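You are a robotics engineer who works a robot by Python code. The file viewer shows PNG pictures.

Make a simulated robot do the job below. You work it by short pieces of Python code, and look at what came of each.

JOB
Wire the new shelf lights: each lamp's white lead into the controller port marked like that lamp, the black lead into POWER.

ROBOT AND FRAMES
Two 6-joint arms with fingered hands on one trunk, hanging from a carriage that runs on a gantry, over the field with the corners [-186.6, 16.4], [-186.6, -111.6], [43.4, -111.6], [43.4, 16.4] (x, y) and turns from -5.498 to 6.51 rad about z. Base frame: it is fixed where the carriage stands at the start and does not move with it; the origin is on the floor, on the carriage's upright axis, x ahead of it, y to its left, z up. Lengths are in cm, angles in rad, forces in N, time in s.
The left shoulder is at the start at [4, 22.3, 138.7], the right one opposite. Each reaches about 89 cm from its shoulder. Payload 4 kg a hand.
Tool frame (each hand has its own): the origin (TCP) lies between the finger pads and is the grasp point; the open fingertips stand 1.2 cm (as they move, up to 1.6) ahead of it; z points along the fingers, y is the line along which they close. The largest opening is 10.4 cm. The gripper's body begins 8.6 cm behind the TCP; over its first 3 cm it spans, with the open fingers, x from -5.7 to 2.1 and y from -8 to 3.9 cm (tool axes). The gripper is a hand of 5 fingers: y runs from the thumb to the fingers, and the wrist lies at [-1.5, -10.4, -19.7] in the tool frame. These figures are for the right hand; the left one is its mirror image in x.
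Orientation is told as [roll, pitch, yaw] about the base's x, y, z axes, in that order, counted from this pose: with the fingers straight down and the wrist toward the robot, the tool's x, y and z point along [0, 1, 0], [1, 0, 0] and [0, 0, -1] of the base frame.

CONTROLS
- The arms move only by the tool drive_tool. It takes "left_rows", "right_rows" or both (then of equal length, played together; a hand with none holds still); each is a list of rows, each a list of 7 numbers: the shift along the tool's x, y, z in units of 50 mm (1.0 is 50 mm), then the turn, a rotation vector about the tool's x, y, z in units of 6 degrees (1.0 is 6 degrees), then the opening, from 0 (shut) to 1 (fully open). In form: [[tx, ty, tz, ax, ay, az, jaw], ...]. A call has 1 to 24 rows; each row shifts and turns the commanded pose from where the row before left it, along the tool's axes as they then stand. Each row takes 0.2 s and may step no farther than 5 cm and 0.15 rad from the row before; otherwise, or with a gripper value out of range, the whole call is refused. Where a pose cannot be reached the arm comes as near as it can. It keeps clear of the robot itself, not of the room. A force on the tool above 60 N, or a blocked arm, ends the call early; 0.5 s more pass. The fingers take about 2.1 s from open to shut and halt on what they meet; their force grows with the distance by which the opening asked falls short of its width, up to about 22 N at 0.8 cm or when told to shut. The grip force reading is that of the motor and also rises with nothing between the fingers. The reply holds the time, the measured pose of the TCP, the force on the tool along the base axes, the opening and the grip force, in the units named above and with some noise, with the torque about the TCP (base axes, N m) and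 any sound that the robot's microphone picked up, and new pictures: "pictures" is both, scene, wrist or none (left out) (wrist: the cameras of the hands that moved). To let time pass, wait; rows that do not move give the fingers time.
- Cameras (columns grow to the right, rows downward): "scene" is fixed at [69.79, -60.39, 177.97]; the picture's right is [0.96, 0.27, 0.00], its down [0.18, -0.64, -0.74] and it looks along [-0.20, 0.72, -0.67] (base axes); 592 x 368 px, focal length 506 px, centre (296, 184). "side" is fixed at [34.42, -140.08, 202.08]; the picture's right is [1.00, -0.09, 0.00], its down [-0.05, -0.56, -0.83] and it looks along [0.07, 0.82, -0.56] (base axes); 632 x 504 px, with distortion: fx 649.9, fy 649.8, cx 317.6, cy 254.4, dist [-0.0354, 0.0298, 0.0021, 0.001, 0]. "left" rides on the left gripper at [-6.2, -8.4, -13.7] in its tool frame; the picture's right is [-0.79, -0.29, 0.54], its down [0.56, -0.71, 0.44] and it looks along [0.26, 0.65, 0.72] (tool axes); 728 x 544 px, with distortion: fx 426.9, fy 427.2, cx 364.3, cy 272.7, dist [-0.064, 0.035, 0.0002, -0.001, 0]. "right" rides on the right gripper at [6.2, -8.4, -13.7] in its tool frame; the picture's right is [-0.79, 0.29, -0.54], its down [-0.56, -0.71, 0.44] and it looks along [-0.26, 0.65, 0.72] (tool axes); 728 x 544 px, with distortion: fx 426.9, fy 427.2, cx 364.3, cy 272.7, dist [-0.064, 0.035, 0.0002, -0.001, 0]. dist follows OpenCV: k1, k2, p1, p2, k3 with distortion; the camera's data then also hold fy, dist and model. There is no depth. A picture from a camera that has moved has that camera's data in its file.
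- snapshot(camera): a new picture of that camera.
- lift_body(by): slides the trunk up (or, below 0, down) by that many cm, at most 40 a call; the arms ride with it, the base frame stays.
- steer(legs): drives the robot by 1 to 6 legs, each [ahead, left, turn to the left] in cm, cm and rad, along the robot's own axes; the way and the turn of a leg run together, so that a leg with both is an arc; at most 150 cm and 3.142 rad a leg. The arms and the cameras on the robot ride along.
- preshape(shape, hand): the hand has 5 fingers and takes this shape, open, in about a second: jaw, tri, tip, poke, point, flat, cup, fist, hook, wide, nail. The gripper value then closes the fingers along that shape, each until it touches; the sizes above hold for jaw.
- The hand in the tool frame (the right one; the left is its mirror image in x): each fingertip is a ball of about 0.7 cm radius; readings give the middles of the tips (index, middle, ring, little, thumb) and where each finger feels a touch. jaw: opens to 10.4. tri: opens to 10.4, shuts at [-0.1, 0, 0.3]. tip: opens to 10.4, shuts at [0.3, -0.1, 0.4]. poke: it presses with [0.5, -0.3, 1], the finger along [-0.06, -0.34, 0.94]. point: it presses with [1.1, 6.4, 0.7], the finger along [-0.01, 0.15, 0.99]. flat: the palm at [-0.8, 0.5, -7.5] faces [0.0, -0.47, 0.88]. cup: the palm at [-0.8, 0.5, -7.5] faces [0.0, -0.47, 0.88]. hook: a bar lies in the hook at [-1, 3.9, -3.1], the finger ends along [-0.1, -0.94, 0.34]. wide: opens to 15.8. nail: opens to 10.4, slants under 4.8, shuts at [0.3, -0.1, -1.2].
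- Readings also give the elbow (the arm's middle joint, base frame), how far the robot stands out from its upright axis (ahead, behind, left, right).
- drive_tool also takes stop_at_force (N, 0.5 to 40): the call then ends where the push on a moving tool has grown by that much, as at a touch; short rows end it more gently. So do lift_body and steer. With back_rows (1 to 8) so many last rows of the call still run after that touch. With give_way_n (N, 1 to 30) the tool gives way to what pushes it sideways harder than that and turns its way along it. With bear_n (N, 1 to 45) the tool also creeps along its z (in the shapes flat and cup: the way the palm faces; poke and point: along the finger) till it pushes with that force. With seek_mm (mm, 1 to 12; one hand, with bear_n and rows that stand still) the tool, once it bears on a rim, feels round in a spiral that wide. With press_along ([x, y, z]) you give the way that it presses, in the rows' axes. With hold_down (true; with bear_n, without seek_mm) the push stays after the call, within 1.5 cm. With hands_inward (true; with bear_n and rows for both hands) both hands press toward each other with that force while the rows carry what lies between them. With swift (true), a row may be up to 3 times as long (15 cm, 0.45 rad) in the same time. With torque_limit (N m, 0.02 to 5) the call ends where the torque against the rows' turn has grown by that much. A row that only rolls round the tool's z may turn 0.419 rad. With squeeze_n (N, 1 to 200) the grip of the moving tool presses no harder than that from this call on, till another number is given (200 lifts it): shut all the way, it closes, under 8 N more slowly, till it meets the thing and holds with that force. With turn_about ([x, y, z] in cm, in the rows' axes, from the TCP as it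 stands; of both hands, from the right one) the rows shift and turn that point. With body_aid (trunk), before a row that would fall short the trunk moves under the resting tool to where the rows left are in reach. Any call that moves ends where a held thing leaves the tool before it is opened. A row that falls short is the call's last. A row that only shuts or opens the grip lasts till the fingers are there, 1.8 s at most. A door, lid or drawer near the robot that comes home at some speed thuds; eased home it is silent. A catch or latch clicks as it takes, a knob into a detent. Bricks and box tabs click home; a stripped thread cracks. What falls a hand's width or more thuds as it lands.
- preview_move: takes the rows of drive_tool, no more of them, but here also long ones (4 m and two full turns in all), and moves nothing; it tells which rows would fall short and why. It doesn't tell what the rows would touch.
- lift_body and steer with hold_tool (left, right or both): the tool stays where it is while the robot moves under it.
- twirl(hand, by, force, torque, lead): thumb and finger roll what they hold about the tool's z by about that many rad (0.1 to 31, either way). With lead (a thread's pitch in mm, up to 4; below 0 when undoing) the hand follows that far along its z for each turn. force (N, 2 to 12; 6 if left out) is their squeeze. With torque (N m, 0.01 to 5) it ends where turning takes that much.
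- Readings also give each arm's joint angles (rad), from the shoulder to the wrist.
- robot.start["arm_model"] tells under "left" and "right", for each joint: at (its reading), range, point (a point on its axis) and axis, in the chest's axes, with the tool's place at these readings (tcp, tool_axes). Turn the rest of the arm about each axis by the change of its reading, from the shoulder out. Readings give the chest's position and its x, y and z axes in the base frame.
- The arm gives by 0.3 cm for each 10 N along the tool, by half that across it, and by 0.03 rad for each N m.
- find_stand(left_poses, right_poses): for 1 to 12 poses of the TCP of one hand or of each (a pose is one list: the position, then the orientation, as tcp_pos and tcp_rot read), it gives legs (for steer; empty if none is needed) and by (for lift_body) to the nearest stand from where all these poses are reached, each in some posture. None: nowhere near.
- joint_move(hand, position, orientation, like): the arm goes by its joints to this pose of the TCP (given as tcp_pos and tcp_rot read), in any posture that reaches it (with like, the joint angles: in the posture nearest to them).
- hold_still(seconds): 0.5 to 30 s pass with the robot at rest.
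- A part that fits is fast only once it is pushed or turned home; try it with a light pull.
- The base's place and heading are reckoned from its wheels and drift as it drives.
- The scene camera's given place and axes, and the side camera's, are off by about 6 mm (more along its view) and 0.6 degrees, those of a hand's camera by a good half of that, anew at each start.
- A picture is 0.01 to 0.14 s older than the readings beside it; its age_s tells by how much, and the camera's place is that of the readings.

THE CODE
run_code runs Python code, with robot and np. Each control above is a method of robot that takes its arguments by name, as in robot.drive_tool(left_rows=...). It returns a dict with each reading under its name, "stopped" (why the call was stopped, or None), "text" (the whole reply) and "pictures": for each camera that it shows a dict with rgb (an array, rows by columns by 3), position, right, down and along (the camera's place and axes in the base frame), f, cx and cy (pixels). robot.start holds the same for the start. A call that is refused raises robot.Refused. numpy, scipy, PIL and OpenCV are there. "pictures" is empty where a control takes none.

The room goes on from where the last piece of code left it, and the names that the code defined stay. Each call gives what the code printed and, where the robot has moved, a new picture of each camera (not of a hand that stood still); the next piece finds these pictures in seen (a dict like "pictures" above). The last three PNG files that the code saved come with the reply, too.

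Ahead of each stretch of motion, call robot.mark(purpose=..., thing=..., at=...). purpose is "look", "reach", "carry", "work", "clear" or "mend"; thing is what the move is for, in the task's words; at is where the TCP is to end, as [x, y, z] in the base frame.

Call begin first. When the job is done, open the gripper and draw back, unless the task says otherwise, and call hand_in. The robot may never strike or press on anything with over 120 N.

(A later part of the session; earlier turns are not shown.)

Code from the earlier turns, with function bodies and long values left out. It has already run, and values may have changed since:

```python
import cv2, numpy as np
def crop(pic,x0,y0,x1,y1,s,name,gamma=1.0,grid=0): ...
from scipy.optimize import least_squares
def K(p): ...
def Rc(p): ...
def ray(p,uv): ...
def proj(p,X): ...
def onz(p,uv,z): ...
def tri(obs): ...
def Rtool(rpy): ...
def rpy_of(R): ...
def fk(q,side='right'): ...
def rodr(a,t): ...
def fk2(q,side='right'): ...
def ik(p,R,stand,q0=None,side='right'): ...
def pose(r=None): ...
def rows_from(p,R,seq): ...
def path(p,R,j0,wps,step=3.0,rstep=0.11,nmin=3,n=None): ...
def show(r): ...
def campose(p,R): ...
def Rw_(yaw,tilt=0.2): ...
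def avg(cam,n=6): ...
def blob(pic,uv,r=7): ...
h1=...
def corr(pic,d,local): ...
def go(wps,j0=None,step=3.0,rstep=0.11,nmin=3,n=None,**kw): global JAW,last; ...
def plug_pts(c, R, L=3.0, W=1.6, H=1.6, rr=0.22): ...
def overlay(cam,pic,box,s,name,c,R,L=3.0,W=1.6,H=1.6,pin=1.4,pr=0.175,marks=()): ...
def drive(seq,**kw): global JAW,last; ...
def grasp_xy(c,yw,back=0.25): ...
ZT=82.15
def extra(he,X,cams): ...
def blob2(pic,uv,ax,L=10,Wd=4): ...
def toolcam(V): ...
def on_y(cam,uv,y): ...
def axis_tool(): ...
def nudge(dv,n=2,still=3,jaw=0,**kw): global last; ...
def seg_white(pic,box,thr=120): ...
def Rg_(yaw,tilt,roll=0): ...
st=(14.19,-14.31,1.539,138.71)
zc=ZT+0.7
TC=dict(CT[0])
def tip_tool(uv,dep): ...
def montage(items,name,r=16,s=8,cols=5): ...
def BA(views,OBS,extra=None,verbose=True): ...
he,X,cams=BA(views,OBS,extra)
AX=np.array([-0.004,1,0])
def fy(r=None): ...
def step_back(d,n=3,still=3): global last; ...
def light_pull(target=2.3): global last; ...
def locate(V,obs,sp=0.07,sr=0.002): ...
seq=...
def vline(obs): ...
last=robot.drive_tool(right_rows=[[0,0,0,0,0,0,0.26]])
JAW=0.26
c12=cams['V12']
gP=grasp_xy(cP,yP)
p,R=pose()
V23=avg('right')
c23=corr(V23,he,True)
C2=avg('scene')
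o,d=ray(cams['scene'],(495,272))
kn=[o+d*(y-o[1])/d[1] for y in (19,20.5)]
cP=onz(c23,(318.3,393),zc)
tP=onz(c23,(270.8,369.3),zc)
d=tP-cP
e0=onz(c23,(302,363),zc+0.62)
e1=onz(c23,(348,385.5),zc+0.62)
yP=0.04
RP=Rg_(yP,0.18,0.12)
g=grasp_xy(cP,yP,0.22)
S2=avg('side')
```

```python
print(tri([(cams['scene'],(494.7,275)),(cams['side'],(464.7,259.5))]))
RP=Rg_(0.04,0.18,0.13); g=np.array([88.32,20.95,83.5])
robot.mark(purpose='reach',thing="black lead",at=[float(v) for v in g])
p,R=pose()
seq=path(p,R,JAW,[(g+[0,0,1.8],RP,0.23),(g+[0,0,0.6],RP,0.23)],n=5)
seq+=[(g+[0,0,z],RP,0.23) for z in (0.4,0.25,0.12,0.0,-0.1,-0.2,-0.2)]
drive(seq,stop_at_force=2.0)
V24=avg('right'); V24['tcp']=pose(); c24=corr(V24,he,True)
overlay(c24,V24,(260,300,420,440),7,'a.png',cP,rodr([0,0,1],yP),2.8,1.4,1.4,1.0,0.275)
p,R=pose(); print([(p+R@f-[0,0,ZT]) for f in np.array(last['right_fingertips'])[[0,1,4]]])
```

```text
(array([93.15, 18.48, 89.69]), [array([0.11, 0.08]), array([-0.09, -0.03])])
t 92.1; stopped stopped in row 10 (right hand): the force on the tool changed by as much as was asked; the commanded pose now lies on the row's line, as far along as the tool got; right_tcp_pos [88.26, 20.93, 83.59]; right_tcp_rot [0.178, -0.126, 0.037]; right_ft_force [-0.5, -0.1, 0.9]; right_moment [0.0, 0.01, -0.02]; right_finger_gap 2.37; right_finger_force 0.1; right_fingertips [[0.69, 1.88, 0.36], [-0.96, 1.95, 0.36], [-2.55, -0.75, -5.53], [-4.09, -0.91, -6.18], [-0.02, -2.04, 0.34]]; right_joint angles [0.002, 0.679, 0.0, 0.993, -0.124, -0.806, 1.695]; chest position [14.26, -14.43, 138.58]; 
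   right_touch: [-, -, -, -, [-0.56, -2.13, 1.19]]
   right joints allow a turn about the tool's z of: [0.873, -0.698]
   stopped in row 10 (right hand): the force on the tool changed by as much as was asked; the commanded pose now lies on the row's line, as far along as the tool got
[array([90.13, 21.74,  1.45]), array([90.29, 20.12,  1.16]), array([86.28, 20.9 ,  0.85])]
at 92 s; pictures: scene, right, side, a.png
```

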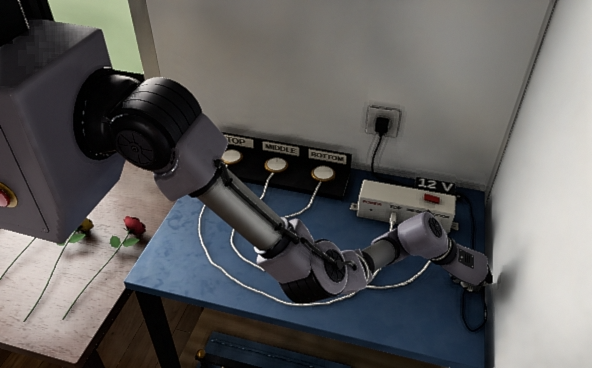

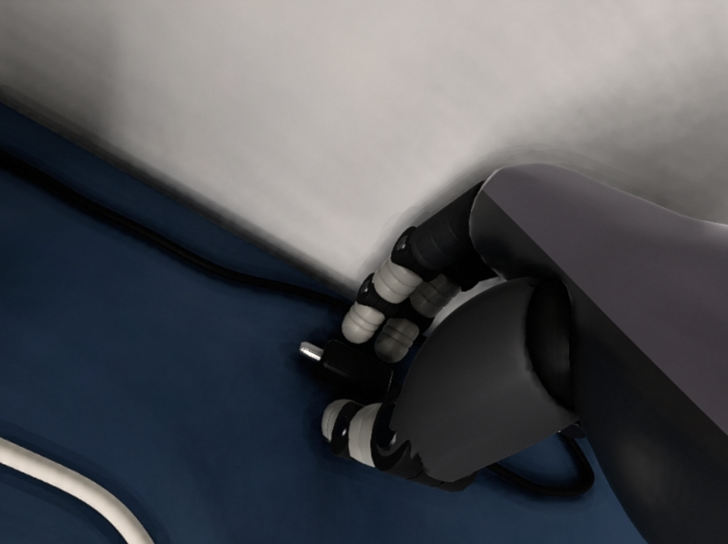

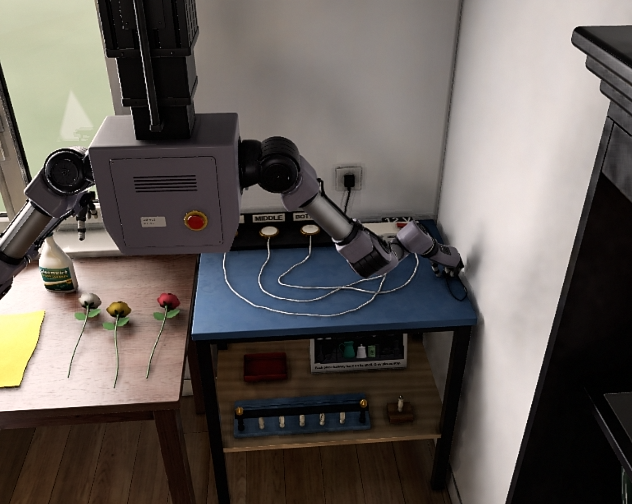

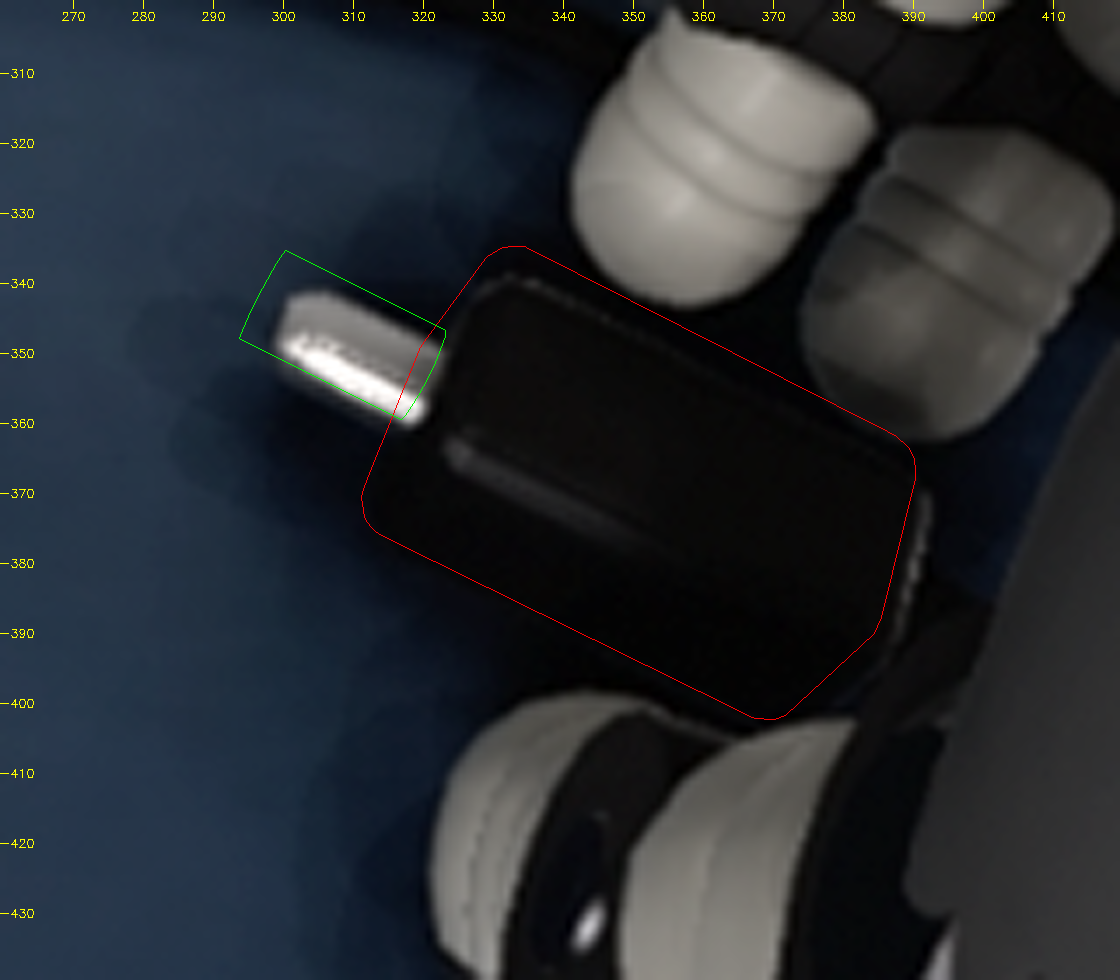

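```python
p,R=pose(); o,d=ray(TC,(353.5,373)); o=R@o; d=R@d; rel=o+d*((zc-p[2])-o[2])/d[2]; print('plug rel',rel)
tgt=p+np.array([0.0,rel[1]-0.24,-0.13]); R2=Rg_(0.037,0.175,0.055); print(tgt)
robot.mark(purpose='reach',thing="black lead",at=[float(v) for v in tgt])
seq=[((p+tgt)/2,Rg_(0.037,0.177,0.09),0.21),(tgt,R2,0.19),(tgt,R2,0),(tgt,R2,0)]
drive(seq)
V25=avg('right'); V25['tcp']=pose(); c25=corr(V25,he,True)
crop(V25,260,300,420,440,7,'a.png',0.55,10)
p,R=pose(); print([(p+R@f-[0,0,ZT]) for f in np.array(last['right_fingertips'])[[0,1,4]]])
```

```text
plug rel [ 0.19  0.12 -0.74]
[88.26 20.81 83.46]
t 94.0; stopped None; right_tcp_pos [88.22, 20.8, 83.43]; right_tcp_rot [0.178, -0.059, 0.038]; right_ft_force [0.0, 0.3, 0.4]; right_moment [-0.02, -0.01, -0.01]; right_finger_gap 1.41; right_finger_force 22.2; right_fingertips [[0.67, 1.4, 0.26], [-0.97, 1.31, 0.23], [-2.7, -0.68, -6.19], [-4.21, -0.91, -6.71], [0.05, -0.97, 0.09]]; right_joint angles [0.009, 0.702, 0.0, 0.998, -0.002, -0.817, 1.621]; chest position [14.26, -14.43, 138.58]; 
   right_mean force: [0.39, 0.05, 0.14]
   right_touch: [[0.73, 0.92, 0.22], [-1.0, 0.91, 0.31], -, -, [-0.02, -0.51, 0.16]]
   right joints allow a turn about the tool's z of: [0.873, -0.698]
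[array([89.6 , 21.56,  1.23]), array([89.58, 19.94,  0.96]), array([87.25, 20.83,  1.14])]
at 94 s; pictures: scene, right, side, a.png
```

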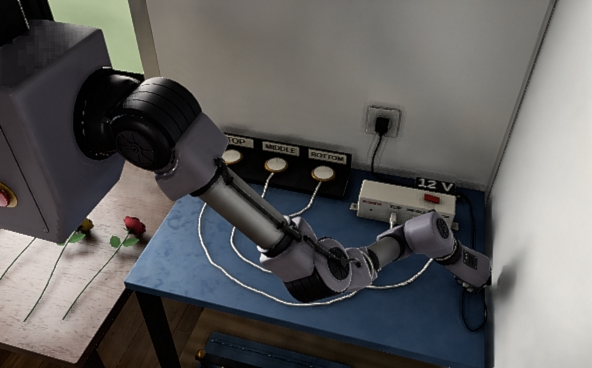

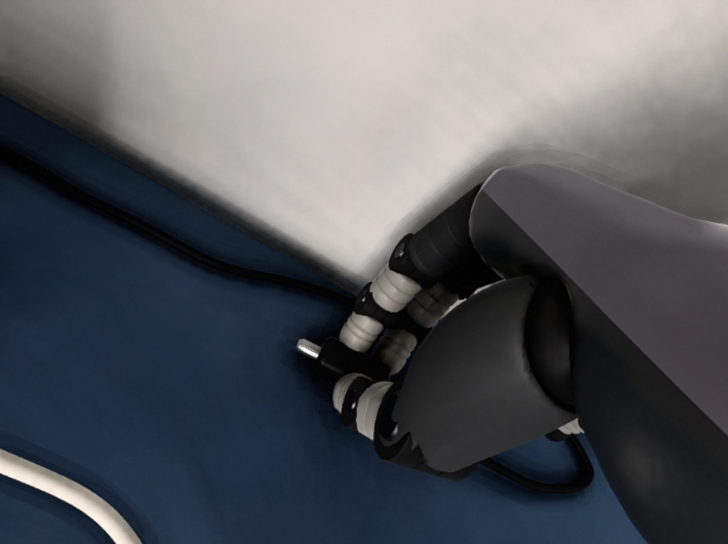

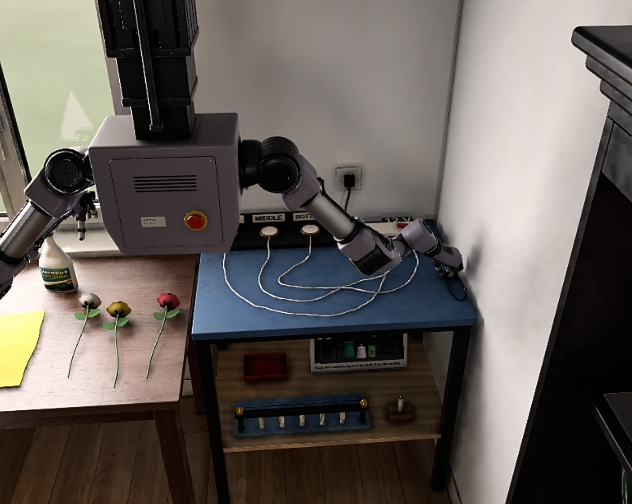

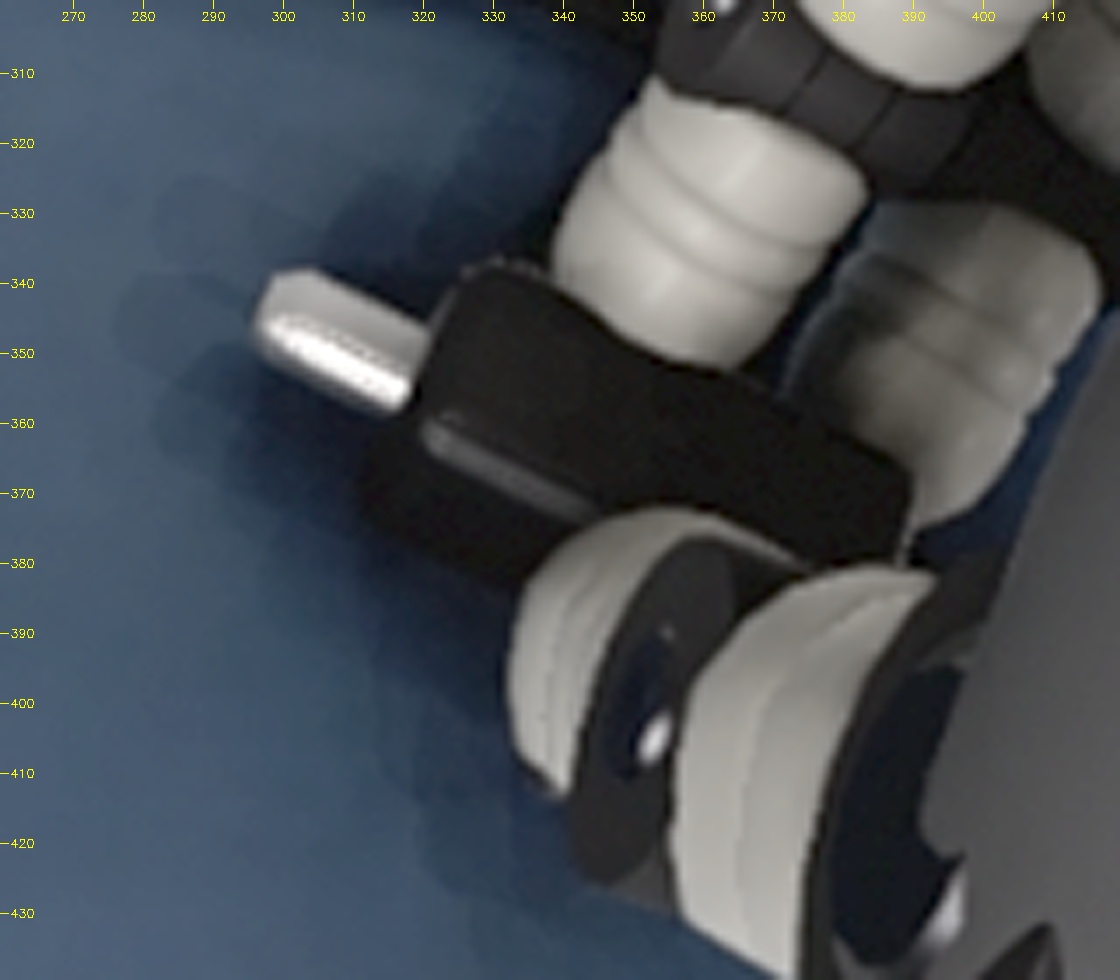

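```python
cp=np.array([onz(cams['scene'],uv,ZT+0.2) for uv in [(456,193),(464,196),(469,204),(472,220),(473,262),(481,285),(486,315),(480,327),(472,331),(465,324),(462.5,312),(463,295),(465,289)]])
Lc=np.linalg.norm(np.diff(cp,axis=0),axis=1).sum(); print('cord',Lc,cp[0]); assert Lc>48
p,R=pose(); o,d=ray(TC,(297.5,342.8)); ob=R@o; db=R@d; depP=((zc-p[2])-ob[2])/db[2]
a=onz(c25,(297.5,342.8),zc); b=onz(c25,(318,352.8),zc); e0=onz(c25,(334,337.8),zc+0.62); e1=onz(c25,(386,364.5),zc+0.62)
print(depP,np.linalg.norm(a-c25['position']),np.arctan2(-(a-b)[0],(a-b)[1]),np.arctan2(-(e0-e1)[0],(e0-e1)[1]))
Ri=Rg_(0.01,0.178,0.059); tipt=tip_tool((297.5,342.8),depP+0.08); print(tipt)
pre=X['POWER']-4.4*AX-Ri@tipt; print(pre)
robot.mark(purpose='carry',thing="black lead",at=[float(v) for v in pre])
go([(p+[-0.7,0,2.2],R,0),((83,21,90),R,0),((72,22,92),Ri,0),((64.6,24.8,88.8),Ri,0),(pre,Ri,0)],step=2.1)
V26=avg('right'); V26['tcp']=pose()
print(proj(corr(V26,he,True),[X[k] for k in h1]))
crop(V26,100,160,420,440,4,'a.png',0.7,10)
```

```text
cord 58.92671701518834 [85.06 51.96 82.35]
16.947335142358913 16.83841415932937 0.053877300550521076 0.03474065810946306
[2.5  0.12 1.12]
[63.27 28.7  86.16]
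t 98.9; stopped None; right_tcp_pos [63.18, 28.64, 86.22]; right_tcp_rot [0.181, -0.059, 0.011]; right_ft_force [0.7, -0.4, -0.4]; right_moment [0.0, 0.02, -0.01]; right_finger_gap 1.4; right_finger_force 22.3; right_fingertips [[0.67, 1.4, 0.26], [-0.97, 1.31, 0.23], [-2.72, -0.5, -6.6], [-4.27, -0.74, -6.99], [0.05, -0.97, 0.09]]; right_joint angles [0.037, 0.23, 0.0, 1.477, -0.482, -1.344, 1.669]; chest position [14.26, -14.43, 138.58]; 
   right_touch: [[0.75, 0.85, 0.3], [-1.02, 0.94, 0.29], -, -, [0.01, -0.51, 0.17]]
   right joints allow a turn about the tool's z of: [1.571, -4.189]
[[196.24 287.28]
 [263.61 200.54]
 [305.57 147.24]
 [336.13 108.57]]
at 99 s; pictures: scene, right, side, a.png
```

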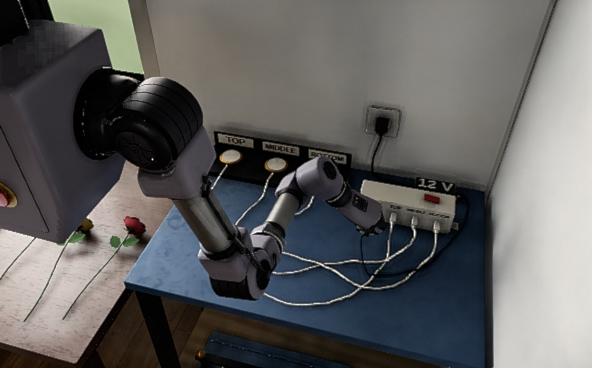

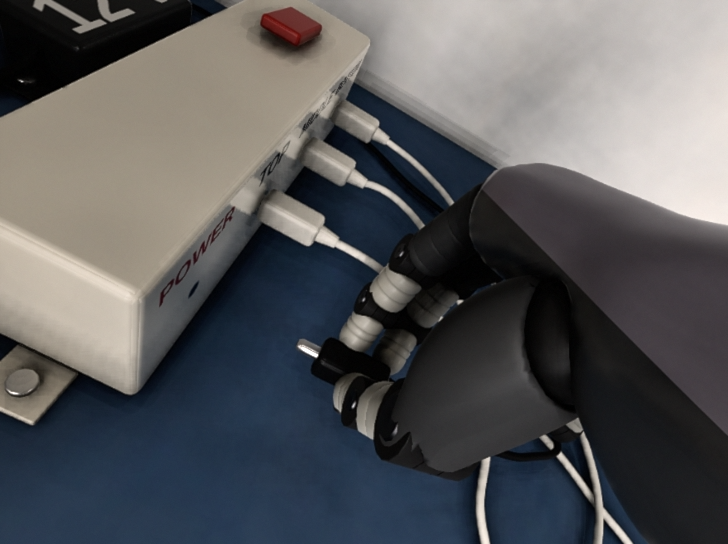

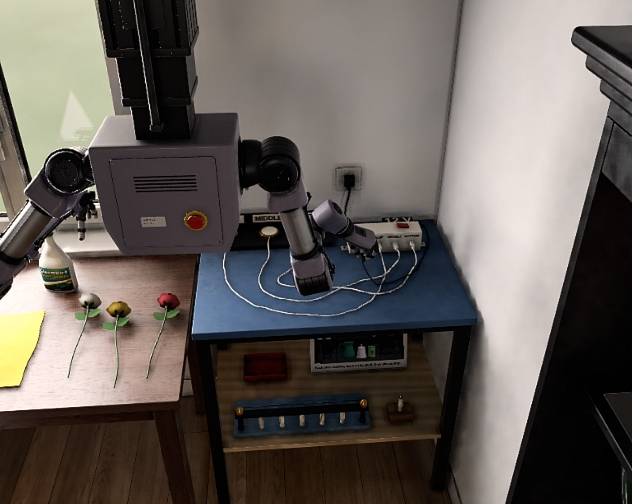

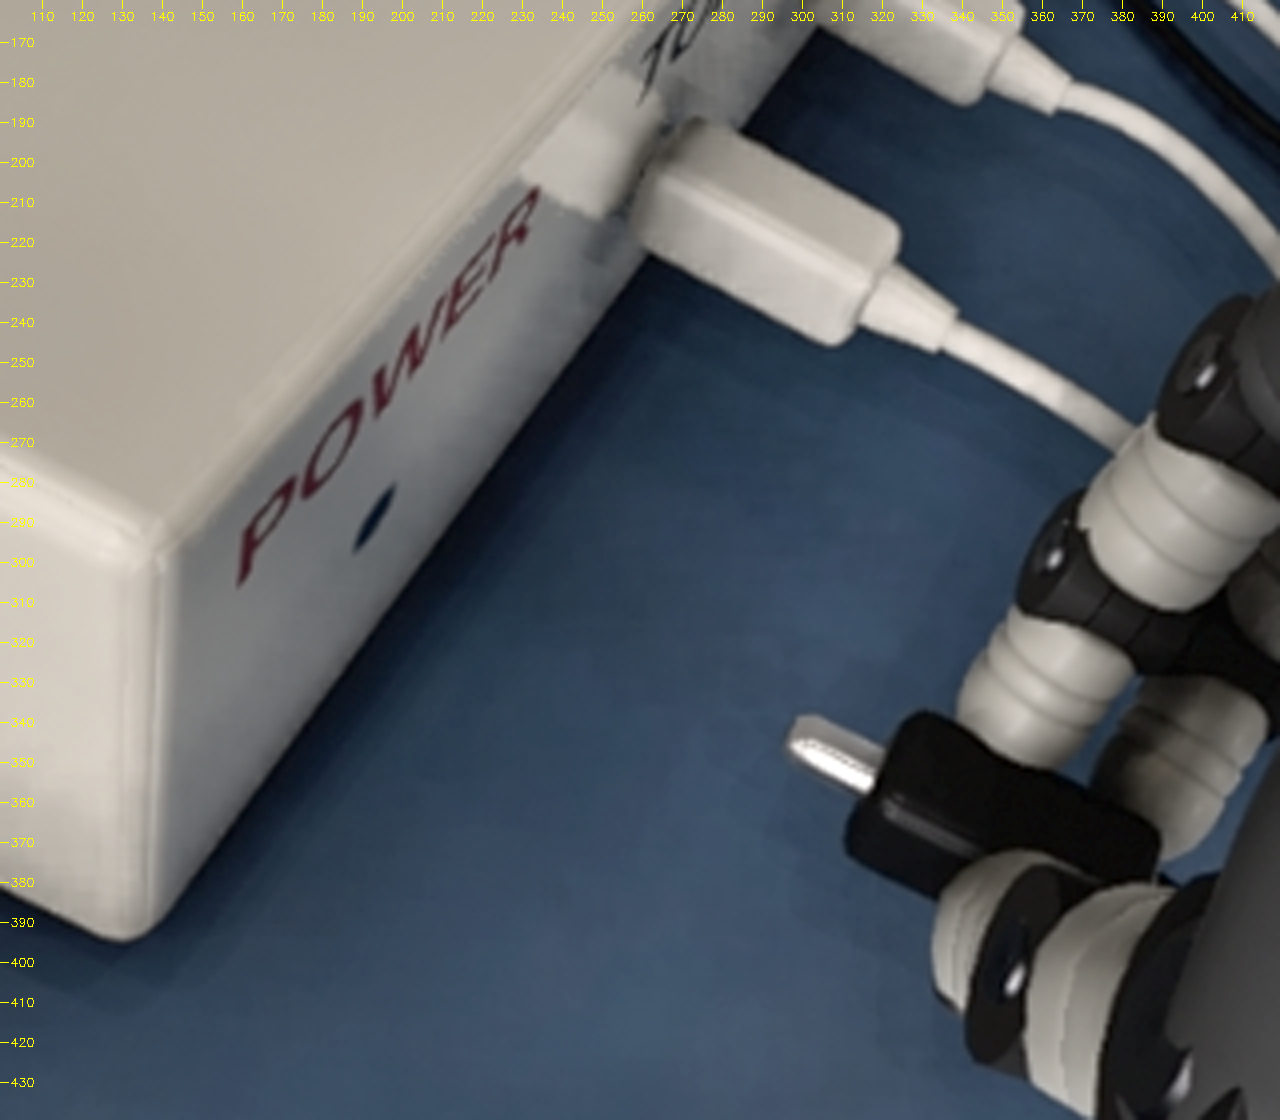

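```python
hP=blob2(V26,(192.5,288.7),(0.55,-0.83),14,6)
c26=locate(V26,[(X['POWER'],hP,0.35),(X['srT'],(335.8,242),0.7),(X['screwL'],(22.5,381.5),5.0)])
print('srM',onz(c26,(364.3,183.5),X['MIDDLE'][2]),'srB',onz(c26,(386,139),X['MIDDLE'][2]))
o,d=ray(c26,(297.5,342.6)); tip=o+d*16.98; D=X['POWER']-tip; print(D)
assert abs(D[0])<0.5 and abs(D[2])<0.5
p,R=pose(); contact=p+D
robot.mark(purpose='work',thing="black lead into POWER",at=[float(v) for v in contact+1.0*AX])
seq=[(contact+AX*s,R,0) for s in [-3.4,-2.4,-1.4,-0.7]+list(np.arange(-0.45,1.4,0.15))]
drive(seq,stop_at_force=5.0)
print('in by',pose()[0]-contact)
V27=avg('right'); V27['tcp']=pose()
crop(V27,240,250,440,440,5,'a.png',0.7,10)
```

```text
loc [ 0.11 -0.04  0.  ] [0.22 0.92 0.5 ] [[0.2, -0.1], [-0.6, 0.3], [0.8, 0.5]]
srM [74.79 31.82 85.52] srB [80.42 31.91 85.52]
[ 0.06  4.47 -0.14]
t 102.5; stopped stopped in row 12 (right hand): the force on the tool changed by as much as was asked; the commanded pose now lies on the row's line, as far along as the tool got; right_tcp_pos [63.41, 33.22, 85.91]; right_tcp_rot [0.175, -0.06, 0.008]; right_ft_force [0.1, -2.5, 0.5]; right_moment [-0.03, 0.02, -0.02]; right_finger_gap 1.4; right_finger_force 22.4; right_fingertips [[0.67, 1.4, 0.26], [-0.97, 1.31, 0.23], [-2.72, -0.5, -6.6], [-4.27, -0.74, -6.99], [0.05, -0.97, 0.09]]; right_joint angles [0.187, 0.204, 0.0, 1.288, -0.515, -1.299, 1.663]; chest position [14.27, -14.46, 138.58]; 
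   right_touch: [[0.67, 0.87, 0.31], [-1.03, 0.94, 0.29], -, -, [0.02, -0.47, 0.18]]
   right joints allow a turn about the tool's z of: [1.745, -3.665]
   stopped in row 12 (right hand): the force on the tool changed by as much as was asked; the commanded pose now lies on the row's line, as far along as the tool got
in by [ 0.17  0.11 -0.17]
at 103 s; pictures: scene, right, side, a.png
```

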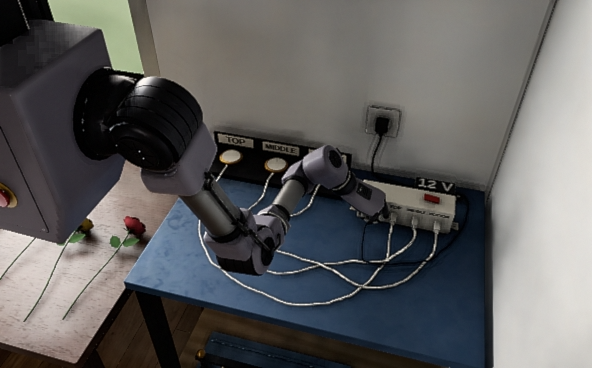

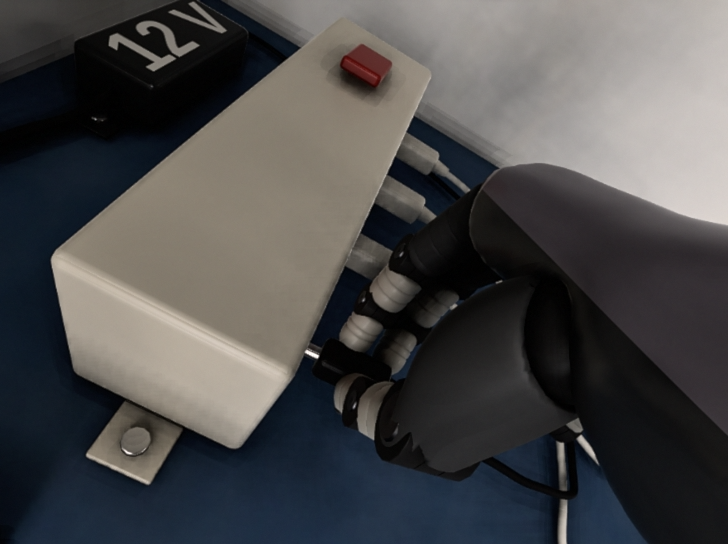

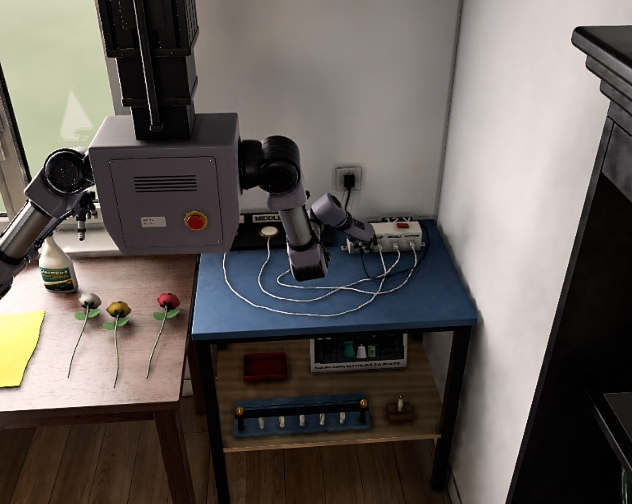

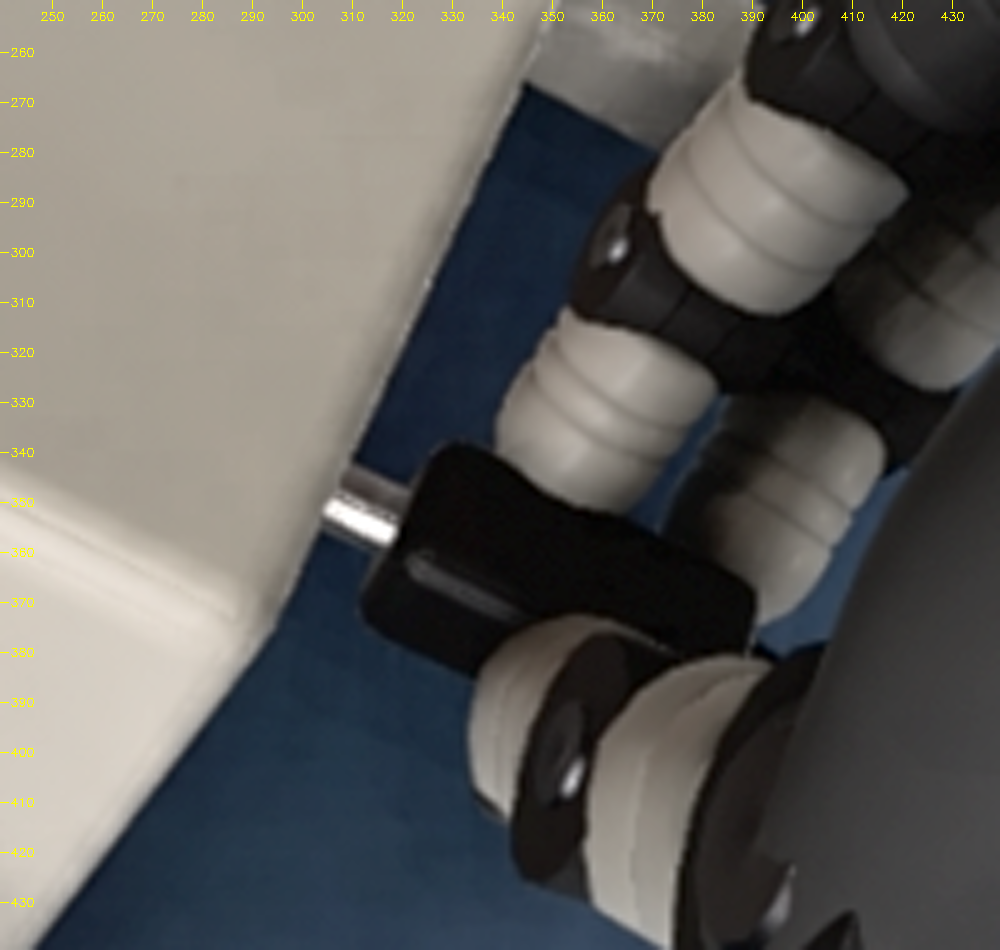

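```python
last=robot.drive_tool(right_rows=[[0,0,0,0,0,0,0]]*5,bear_n=16,seek_mm=3.5,press_along=axis_tool()); show(last)
print('in by',pose()[0]-contact)
V28=avg('right'); V28['tcp']=pose()
crop(V28,260,250,440,440,5,'a.png',0.7,10)
```

```text
t 108.9; stopped stopped in row 5 (right hand): it sank and bears again, or is held from two sides; the commanded pose is now the measured one; right_tcp_pos [63.28, 33.94, 86.3]; right_tcp_rot [0.171, -0.057, 0.02]; right_ft_force [-1.5, -3.9, 0.3]; right_moment [0.0, 0.04, 0.06]; right_finger_gap 1.41; right_finger_force 22.2; right_fingertips [[0.82, 1.33, 0.27], [-0.97, 1.31, 0.23], [-2.73, -0.38, -6.66], [-4.27, -0.74, -6.99], [0.05, -0.97, 0.09]]; right_joint angles [0.208, 0.201, 0.0, 1.276, -0.513, -1.302, 1.648]; chest position [14.24, -14.46, 138.58]; 
   right_mean force: [-0.22, -4.76, 0.74]
   right_touch: [[0.7, 0.88, 0.35], [-0.95, 0.86, 0.3], -, -, [-0.04, -0.49, 0.13]]
   right joints allow a turn about the tool's z of: [1.745, -3.491]
   the right tool went since the first touch: [-0.09, 0.73, 0.35]
   stopped in row 5 (right hand): it sank and bears again, or is held from two sides; the commanded pose is now the measured one
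in by [0.04 0.83 0.22]
at 109 s; pictures: scene, right, side, a.png
```

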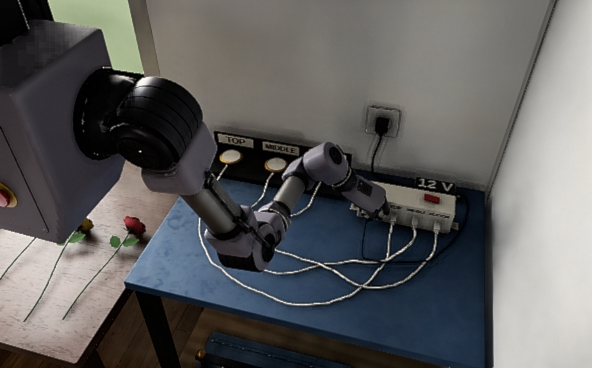

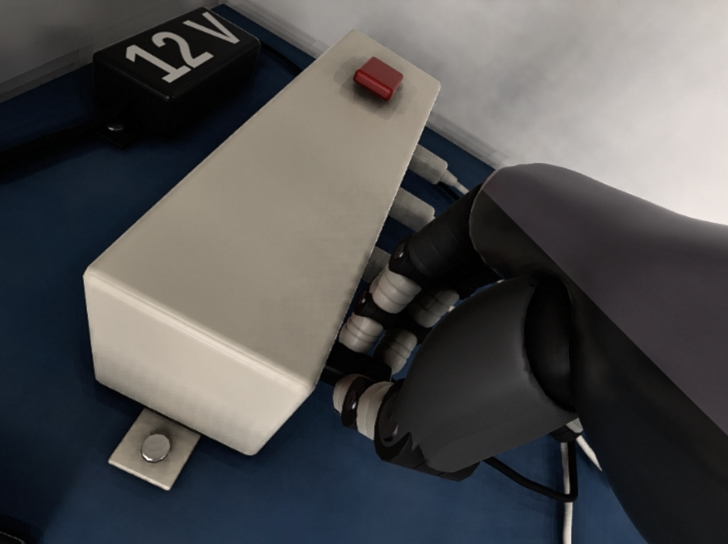

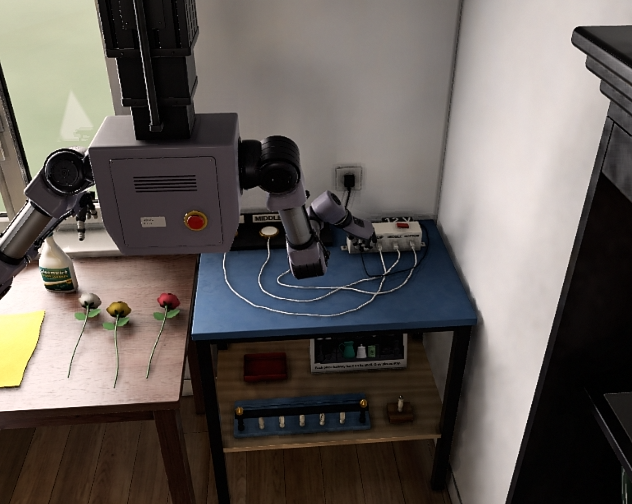

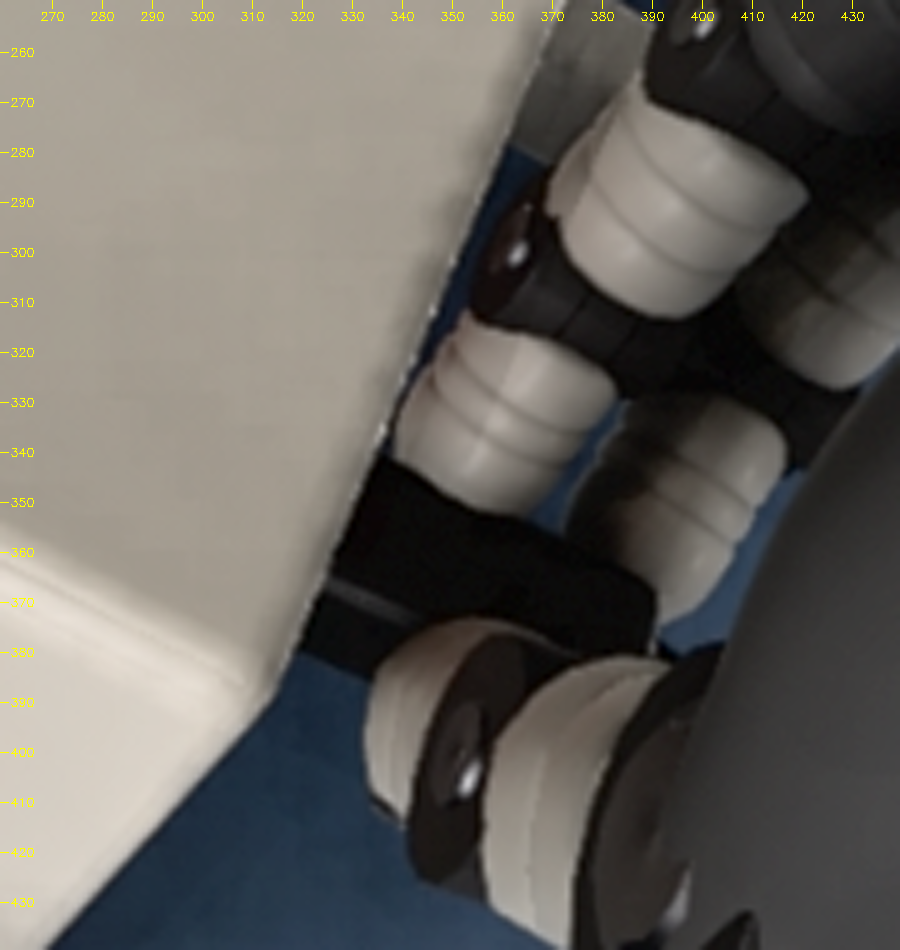

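```python
F={'screw':dict(V26=(22.5,381.5),V27=(135.5,440),V28=(154.5,447)),
'tabA':dict(V26=(31,425),V27=(149,485),V28=(168,490)),
'redA':dict(V26=(297,46),V27=(373,87),V28=(386,101)),
'redB':dict(V26=(322,27),V27=(392,63),V28=(403,75)),
'ascrew':dict(V26=(22,82),V27=(97,120),V28=(114,128)),
'one':dict(V26=(79,30),V27=(150,72),V28=(165,83))}
VV=dict(V26=V26,V27=V27,V28=V28)
montage([(k+n[1:],VV[n],uv) for k in F for n,uv in F[k].items()],'a.png',cols=6,s=7)
crop(C2:=avg('scene'),345,185,455,270,10,'b.png',0.7,10)
crop(avg('side'),335,215,430,285,12,'c.png',0.7,10)
```

```text
at 109 s; pictures: a.png, b.png, c.png
```

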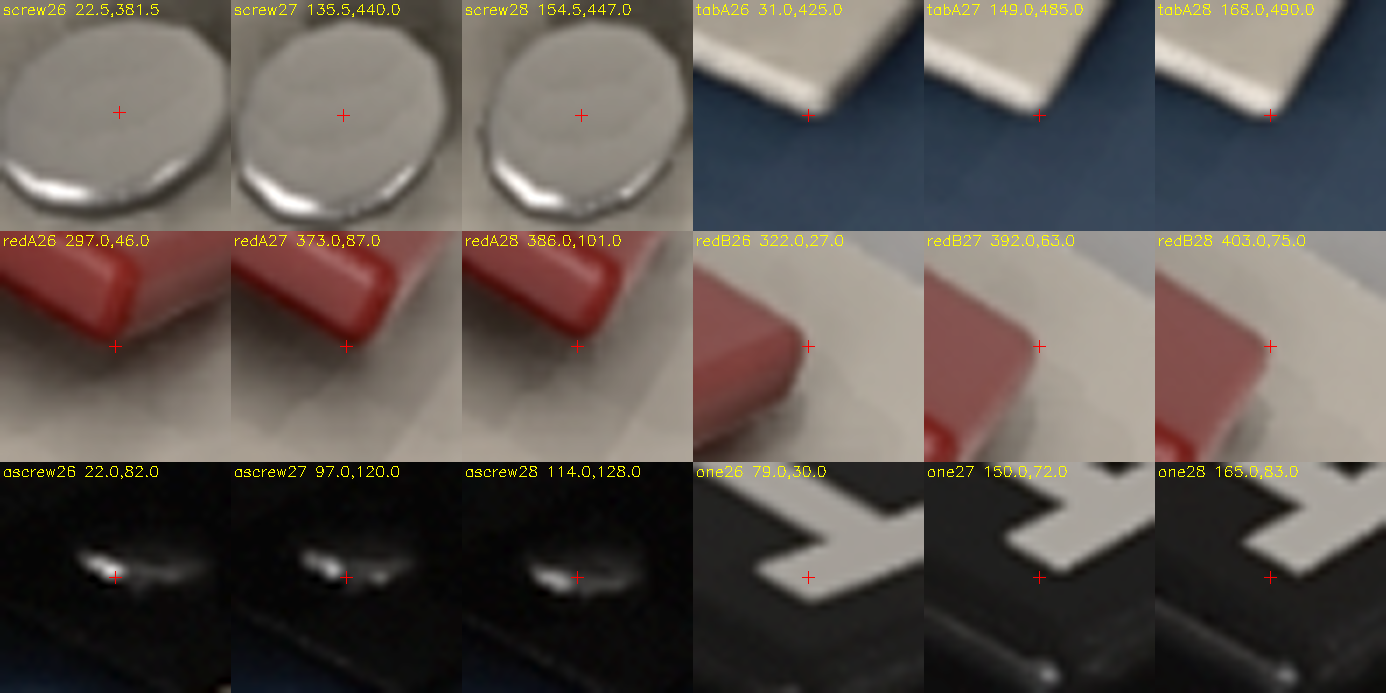

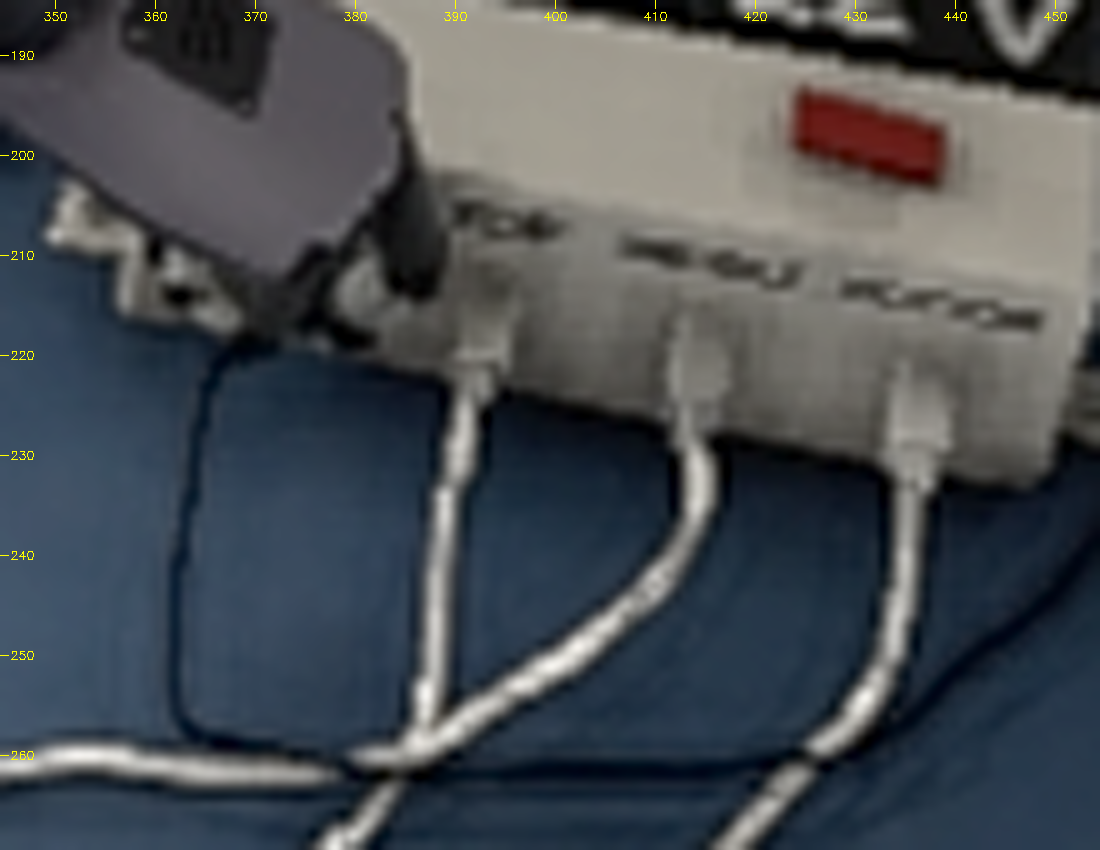

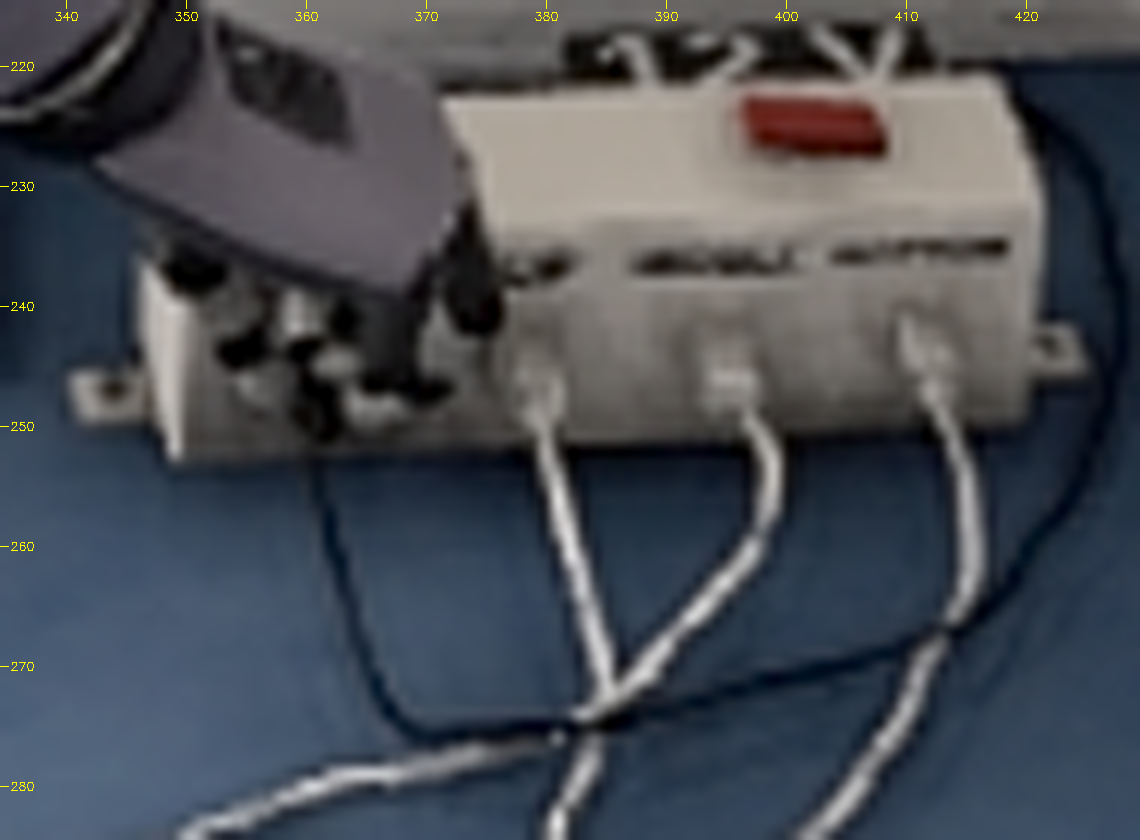

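```python
F={'screw':dict(V26=(22.3,381.0),V27=(135.5,439.8),V28=(155,446.8)),
'tabA':dict(V26=(32.3,424.8),V27=(148.5,484.7),V28=(168,489.9)),
'redA':dict(V26=(296.8,45.3),V27=(374,86.4),V28=(386.7,99.9)),
'redB':dict(V26=(321.3,25.5),V27=(391.2,62.6),V28=(402.6,74.7)),
'one':dict(V26=(79.8,33.5),V27=(153,71.4),V28=(169.2,83))}
def sol():
    X0=np.array([tri([(corr(VV[n],he,True),uv) for n,uv in F[k].items()])[0] for k in F])
    def un(x): return {n:corr(corr(VV[n],he,True),x[6*i:6*i+6],False) for i,n in enumerate(VV)},x[18:].reshape(-1,3)
    def f(x):
        cs,P_=un(x); r=[(x[:18].reshape(3,6)/([.07]*3+[.002]*3)).ravel()]
        for i,k in enumerate(F):
            for n,uv in F[k].items(): r.append((proj(cs[n],P_[i])-uv)/0.5)
        r+=[(proj(cs['V26'],X['POWER'])-hP)/0.35,(proj(cs['V26'],X['srT'])-(335.8,242))/0.7,[(P_[1][2]-ZT-0.02)/0.08,(P_[0][2]-ZT-0.35)/0.15]]
        return np.concatenate(r)
    s=least_squares(f,np.r_[np.zeros(18),X0.ravel()],x_scale='jac'); print(s.cost); return un(s.x)
cs,P_=sol(); print(P_)
for n,uv in [('V26',(297.5,342.6)),('V27',(298.7,343.3)),('V28',(298.9,344))]:
    o,d=ray(cs[n],uv); print(n,'tip rel. port',o+d*16.98-X['POWER'])
Rq=rodr([0,0,1],0.006)
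o,d=ray(cs['V26'],(297.5,342.6)); t26=o+d*16.98
overlay(cs['V26'],V26,(280,320,410,400),9,'a.png',t26-Rq@[0,2.35,0],Rq,2.8,1.4,1.4,0.95,0.275)
overlay(cs['V28'],V28,(280,320,410,400),9,'b.png',X['POWER']-Rq@[0,1.4,0],Rq,2.8,1.4,1.4,0.95,0.275)
```

```text
7.174459656638385
[[58.72 39.28 82.43]
 [57.69 38.09 82.14]
 [76.18 38.31 89.95]
 [79.68 38.28 90.1 ]
 [74.31 49.11 85.22]]
V26 tip rel. port [-0.07 -4.47  0.16]
V27 tip rel. port [ 0.15 -0.03 -0.14]
V28 tip rel. port [0.01 0.69 0.19]
at 109 s; pictures: a.png, b.png
```

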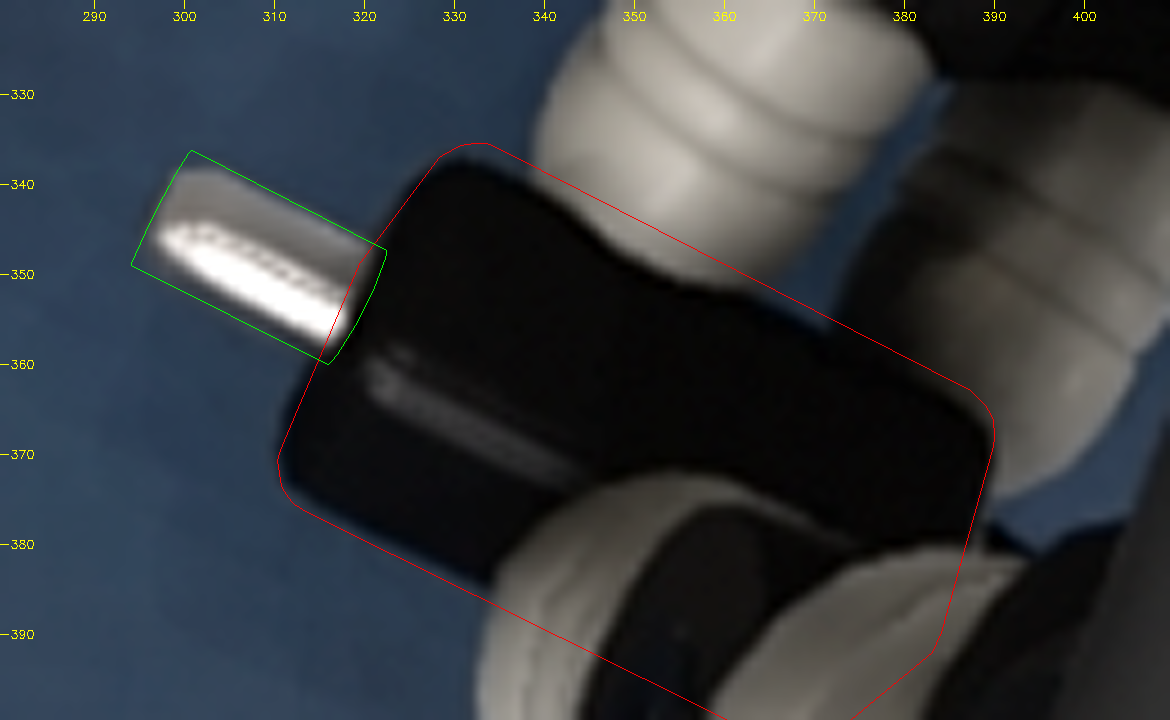

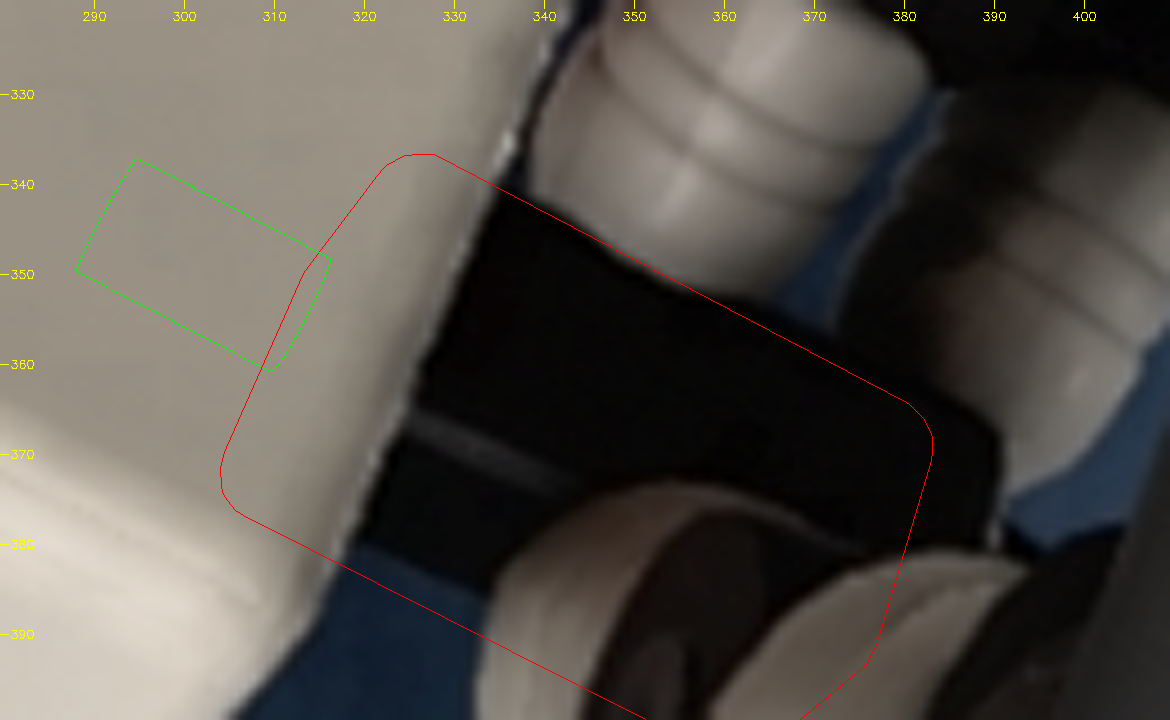

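```python
p0=pose()[0]
robot.mark(purpose='work',thing="black lead into POWER",at=[float(v) for v in p0+0.4*AX])
t=pose()[1].T@np.array([0,0,0.15])/5/4
last=robot.drive_tool(right_rows=[[float(t[0]),float(t[1]),float(t[2]),0,0,0,0]]*4+[[0,0,0,0,0,0,0]]*10,bear_n=22,press_along=axis_tool()); show(last)
print('moved',pose()[0]-p0)
V29=avg('right'); V29['tcp']=pose()
crop(V29,260,250,440,440,5,'a.png',0.7,10)
```

```text
t 111.9; stopped None; right_tcp_pos [63.42, 34.69, 86.28]; right_tcp_rot [0.159, -0.061, 0.007]; right_ft_force [-2.7, -22.3, 4.5]; right_moment [-0.01, 0.03, -0.23]; right_finger_gap 1.39; right_finger_force 22.0; right_fingertips [[0.69, 1.24, 0.29], [-0.97, 1.31, 0.23], [-2.73, -0.38, -6.66], [-4.27, -0.74, -6.99], [-0.5, -1.06, 0.05]]; right_joint angles [0.255, 0.192, 0.0, 1.215, -0.527, -1.302, 1.651]; chest position [14.29, -14.58, 138.68]; 
   right_mean force: [-2.91, -18.88, 3.71]
   right_touch: [[0.82, 0.84, 0.28], [-1.08, 0.87, 0.2], -, -, [-0.49, -0.55, 0.02]]
   right joints allow a turn about the tool's z of: [1.396, -3.142]
   heard: snap
moved [ 0.14  0.75 -0.02]
at 112 s; pictures: scene, right, side, a.png
```

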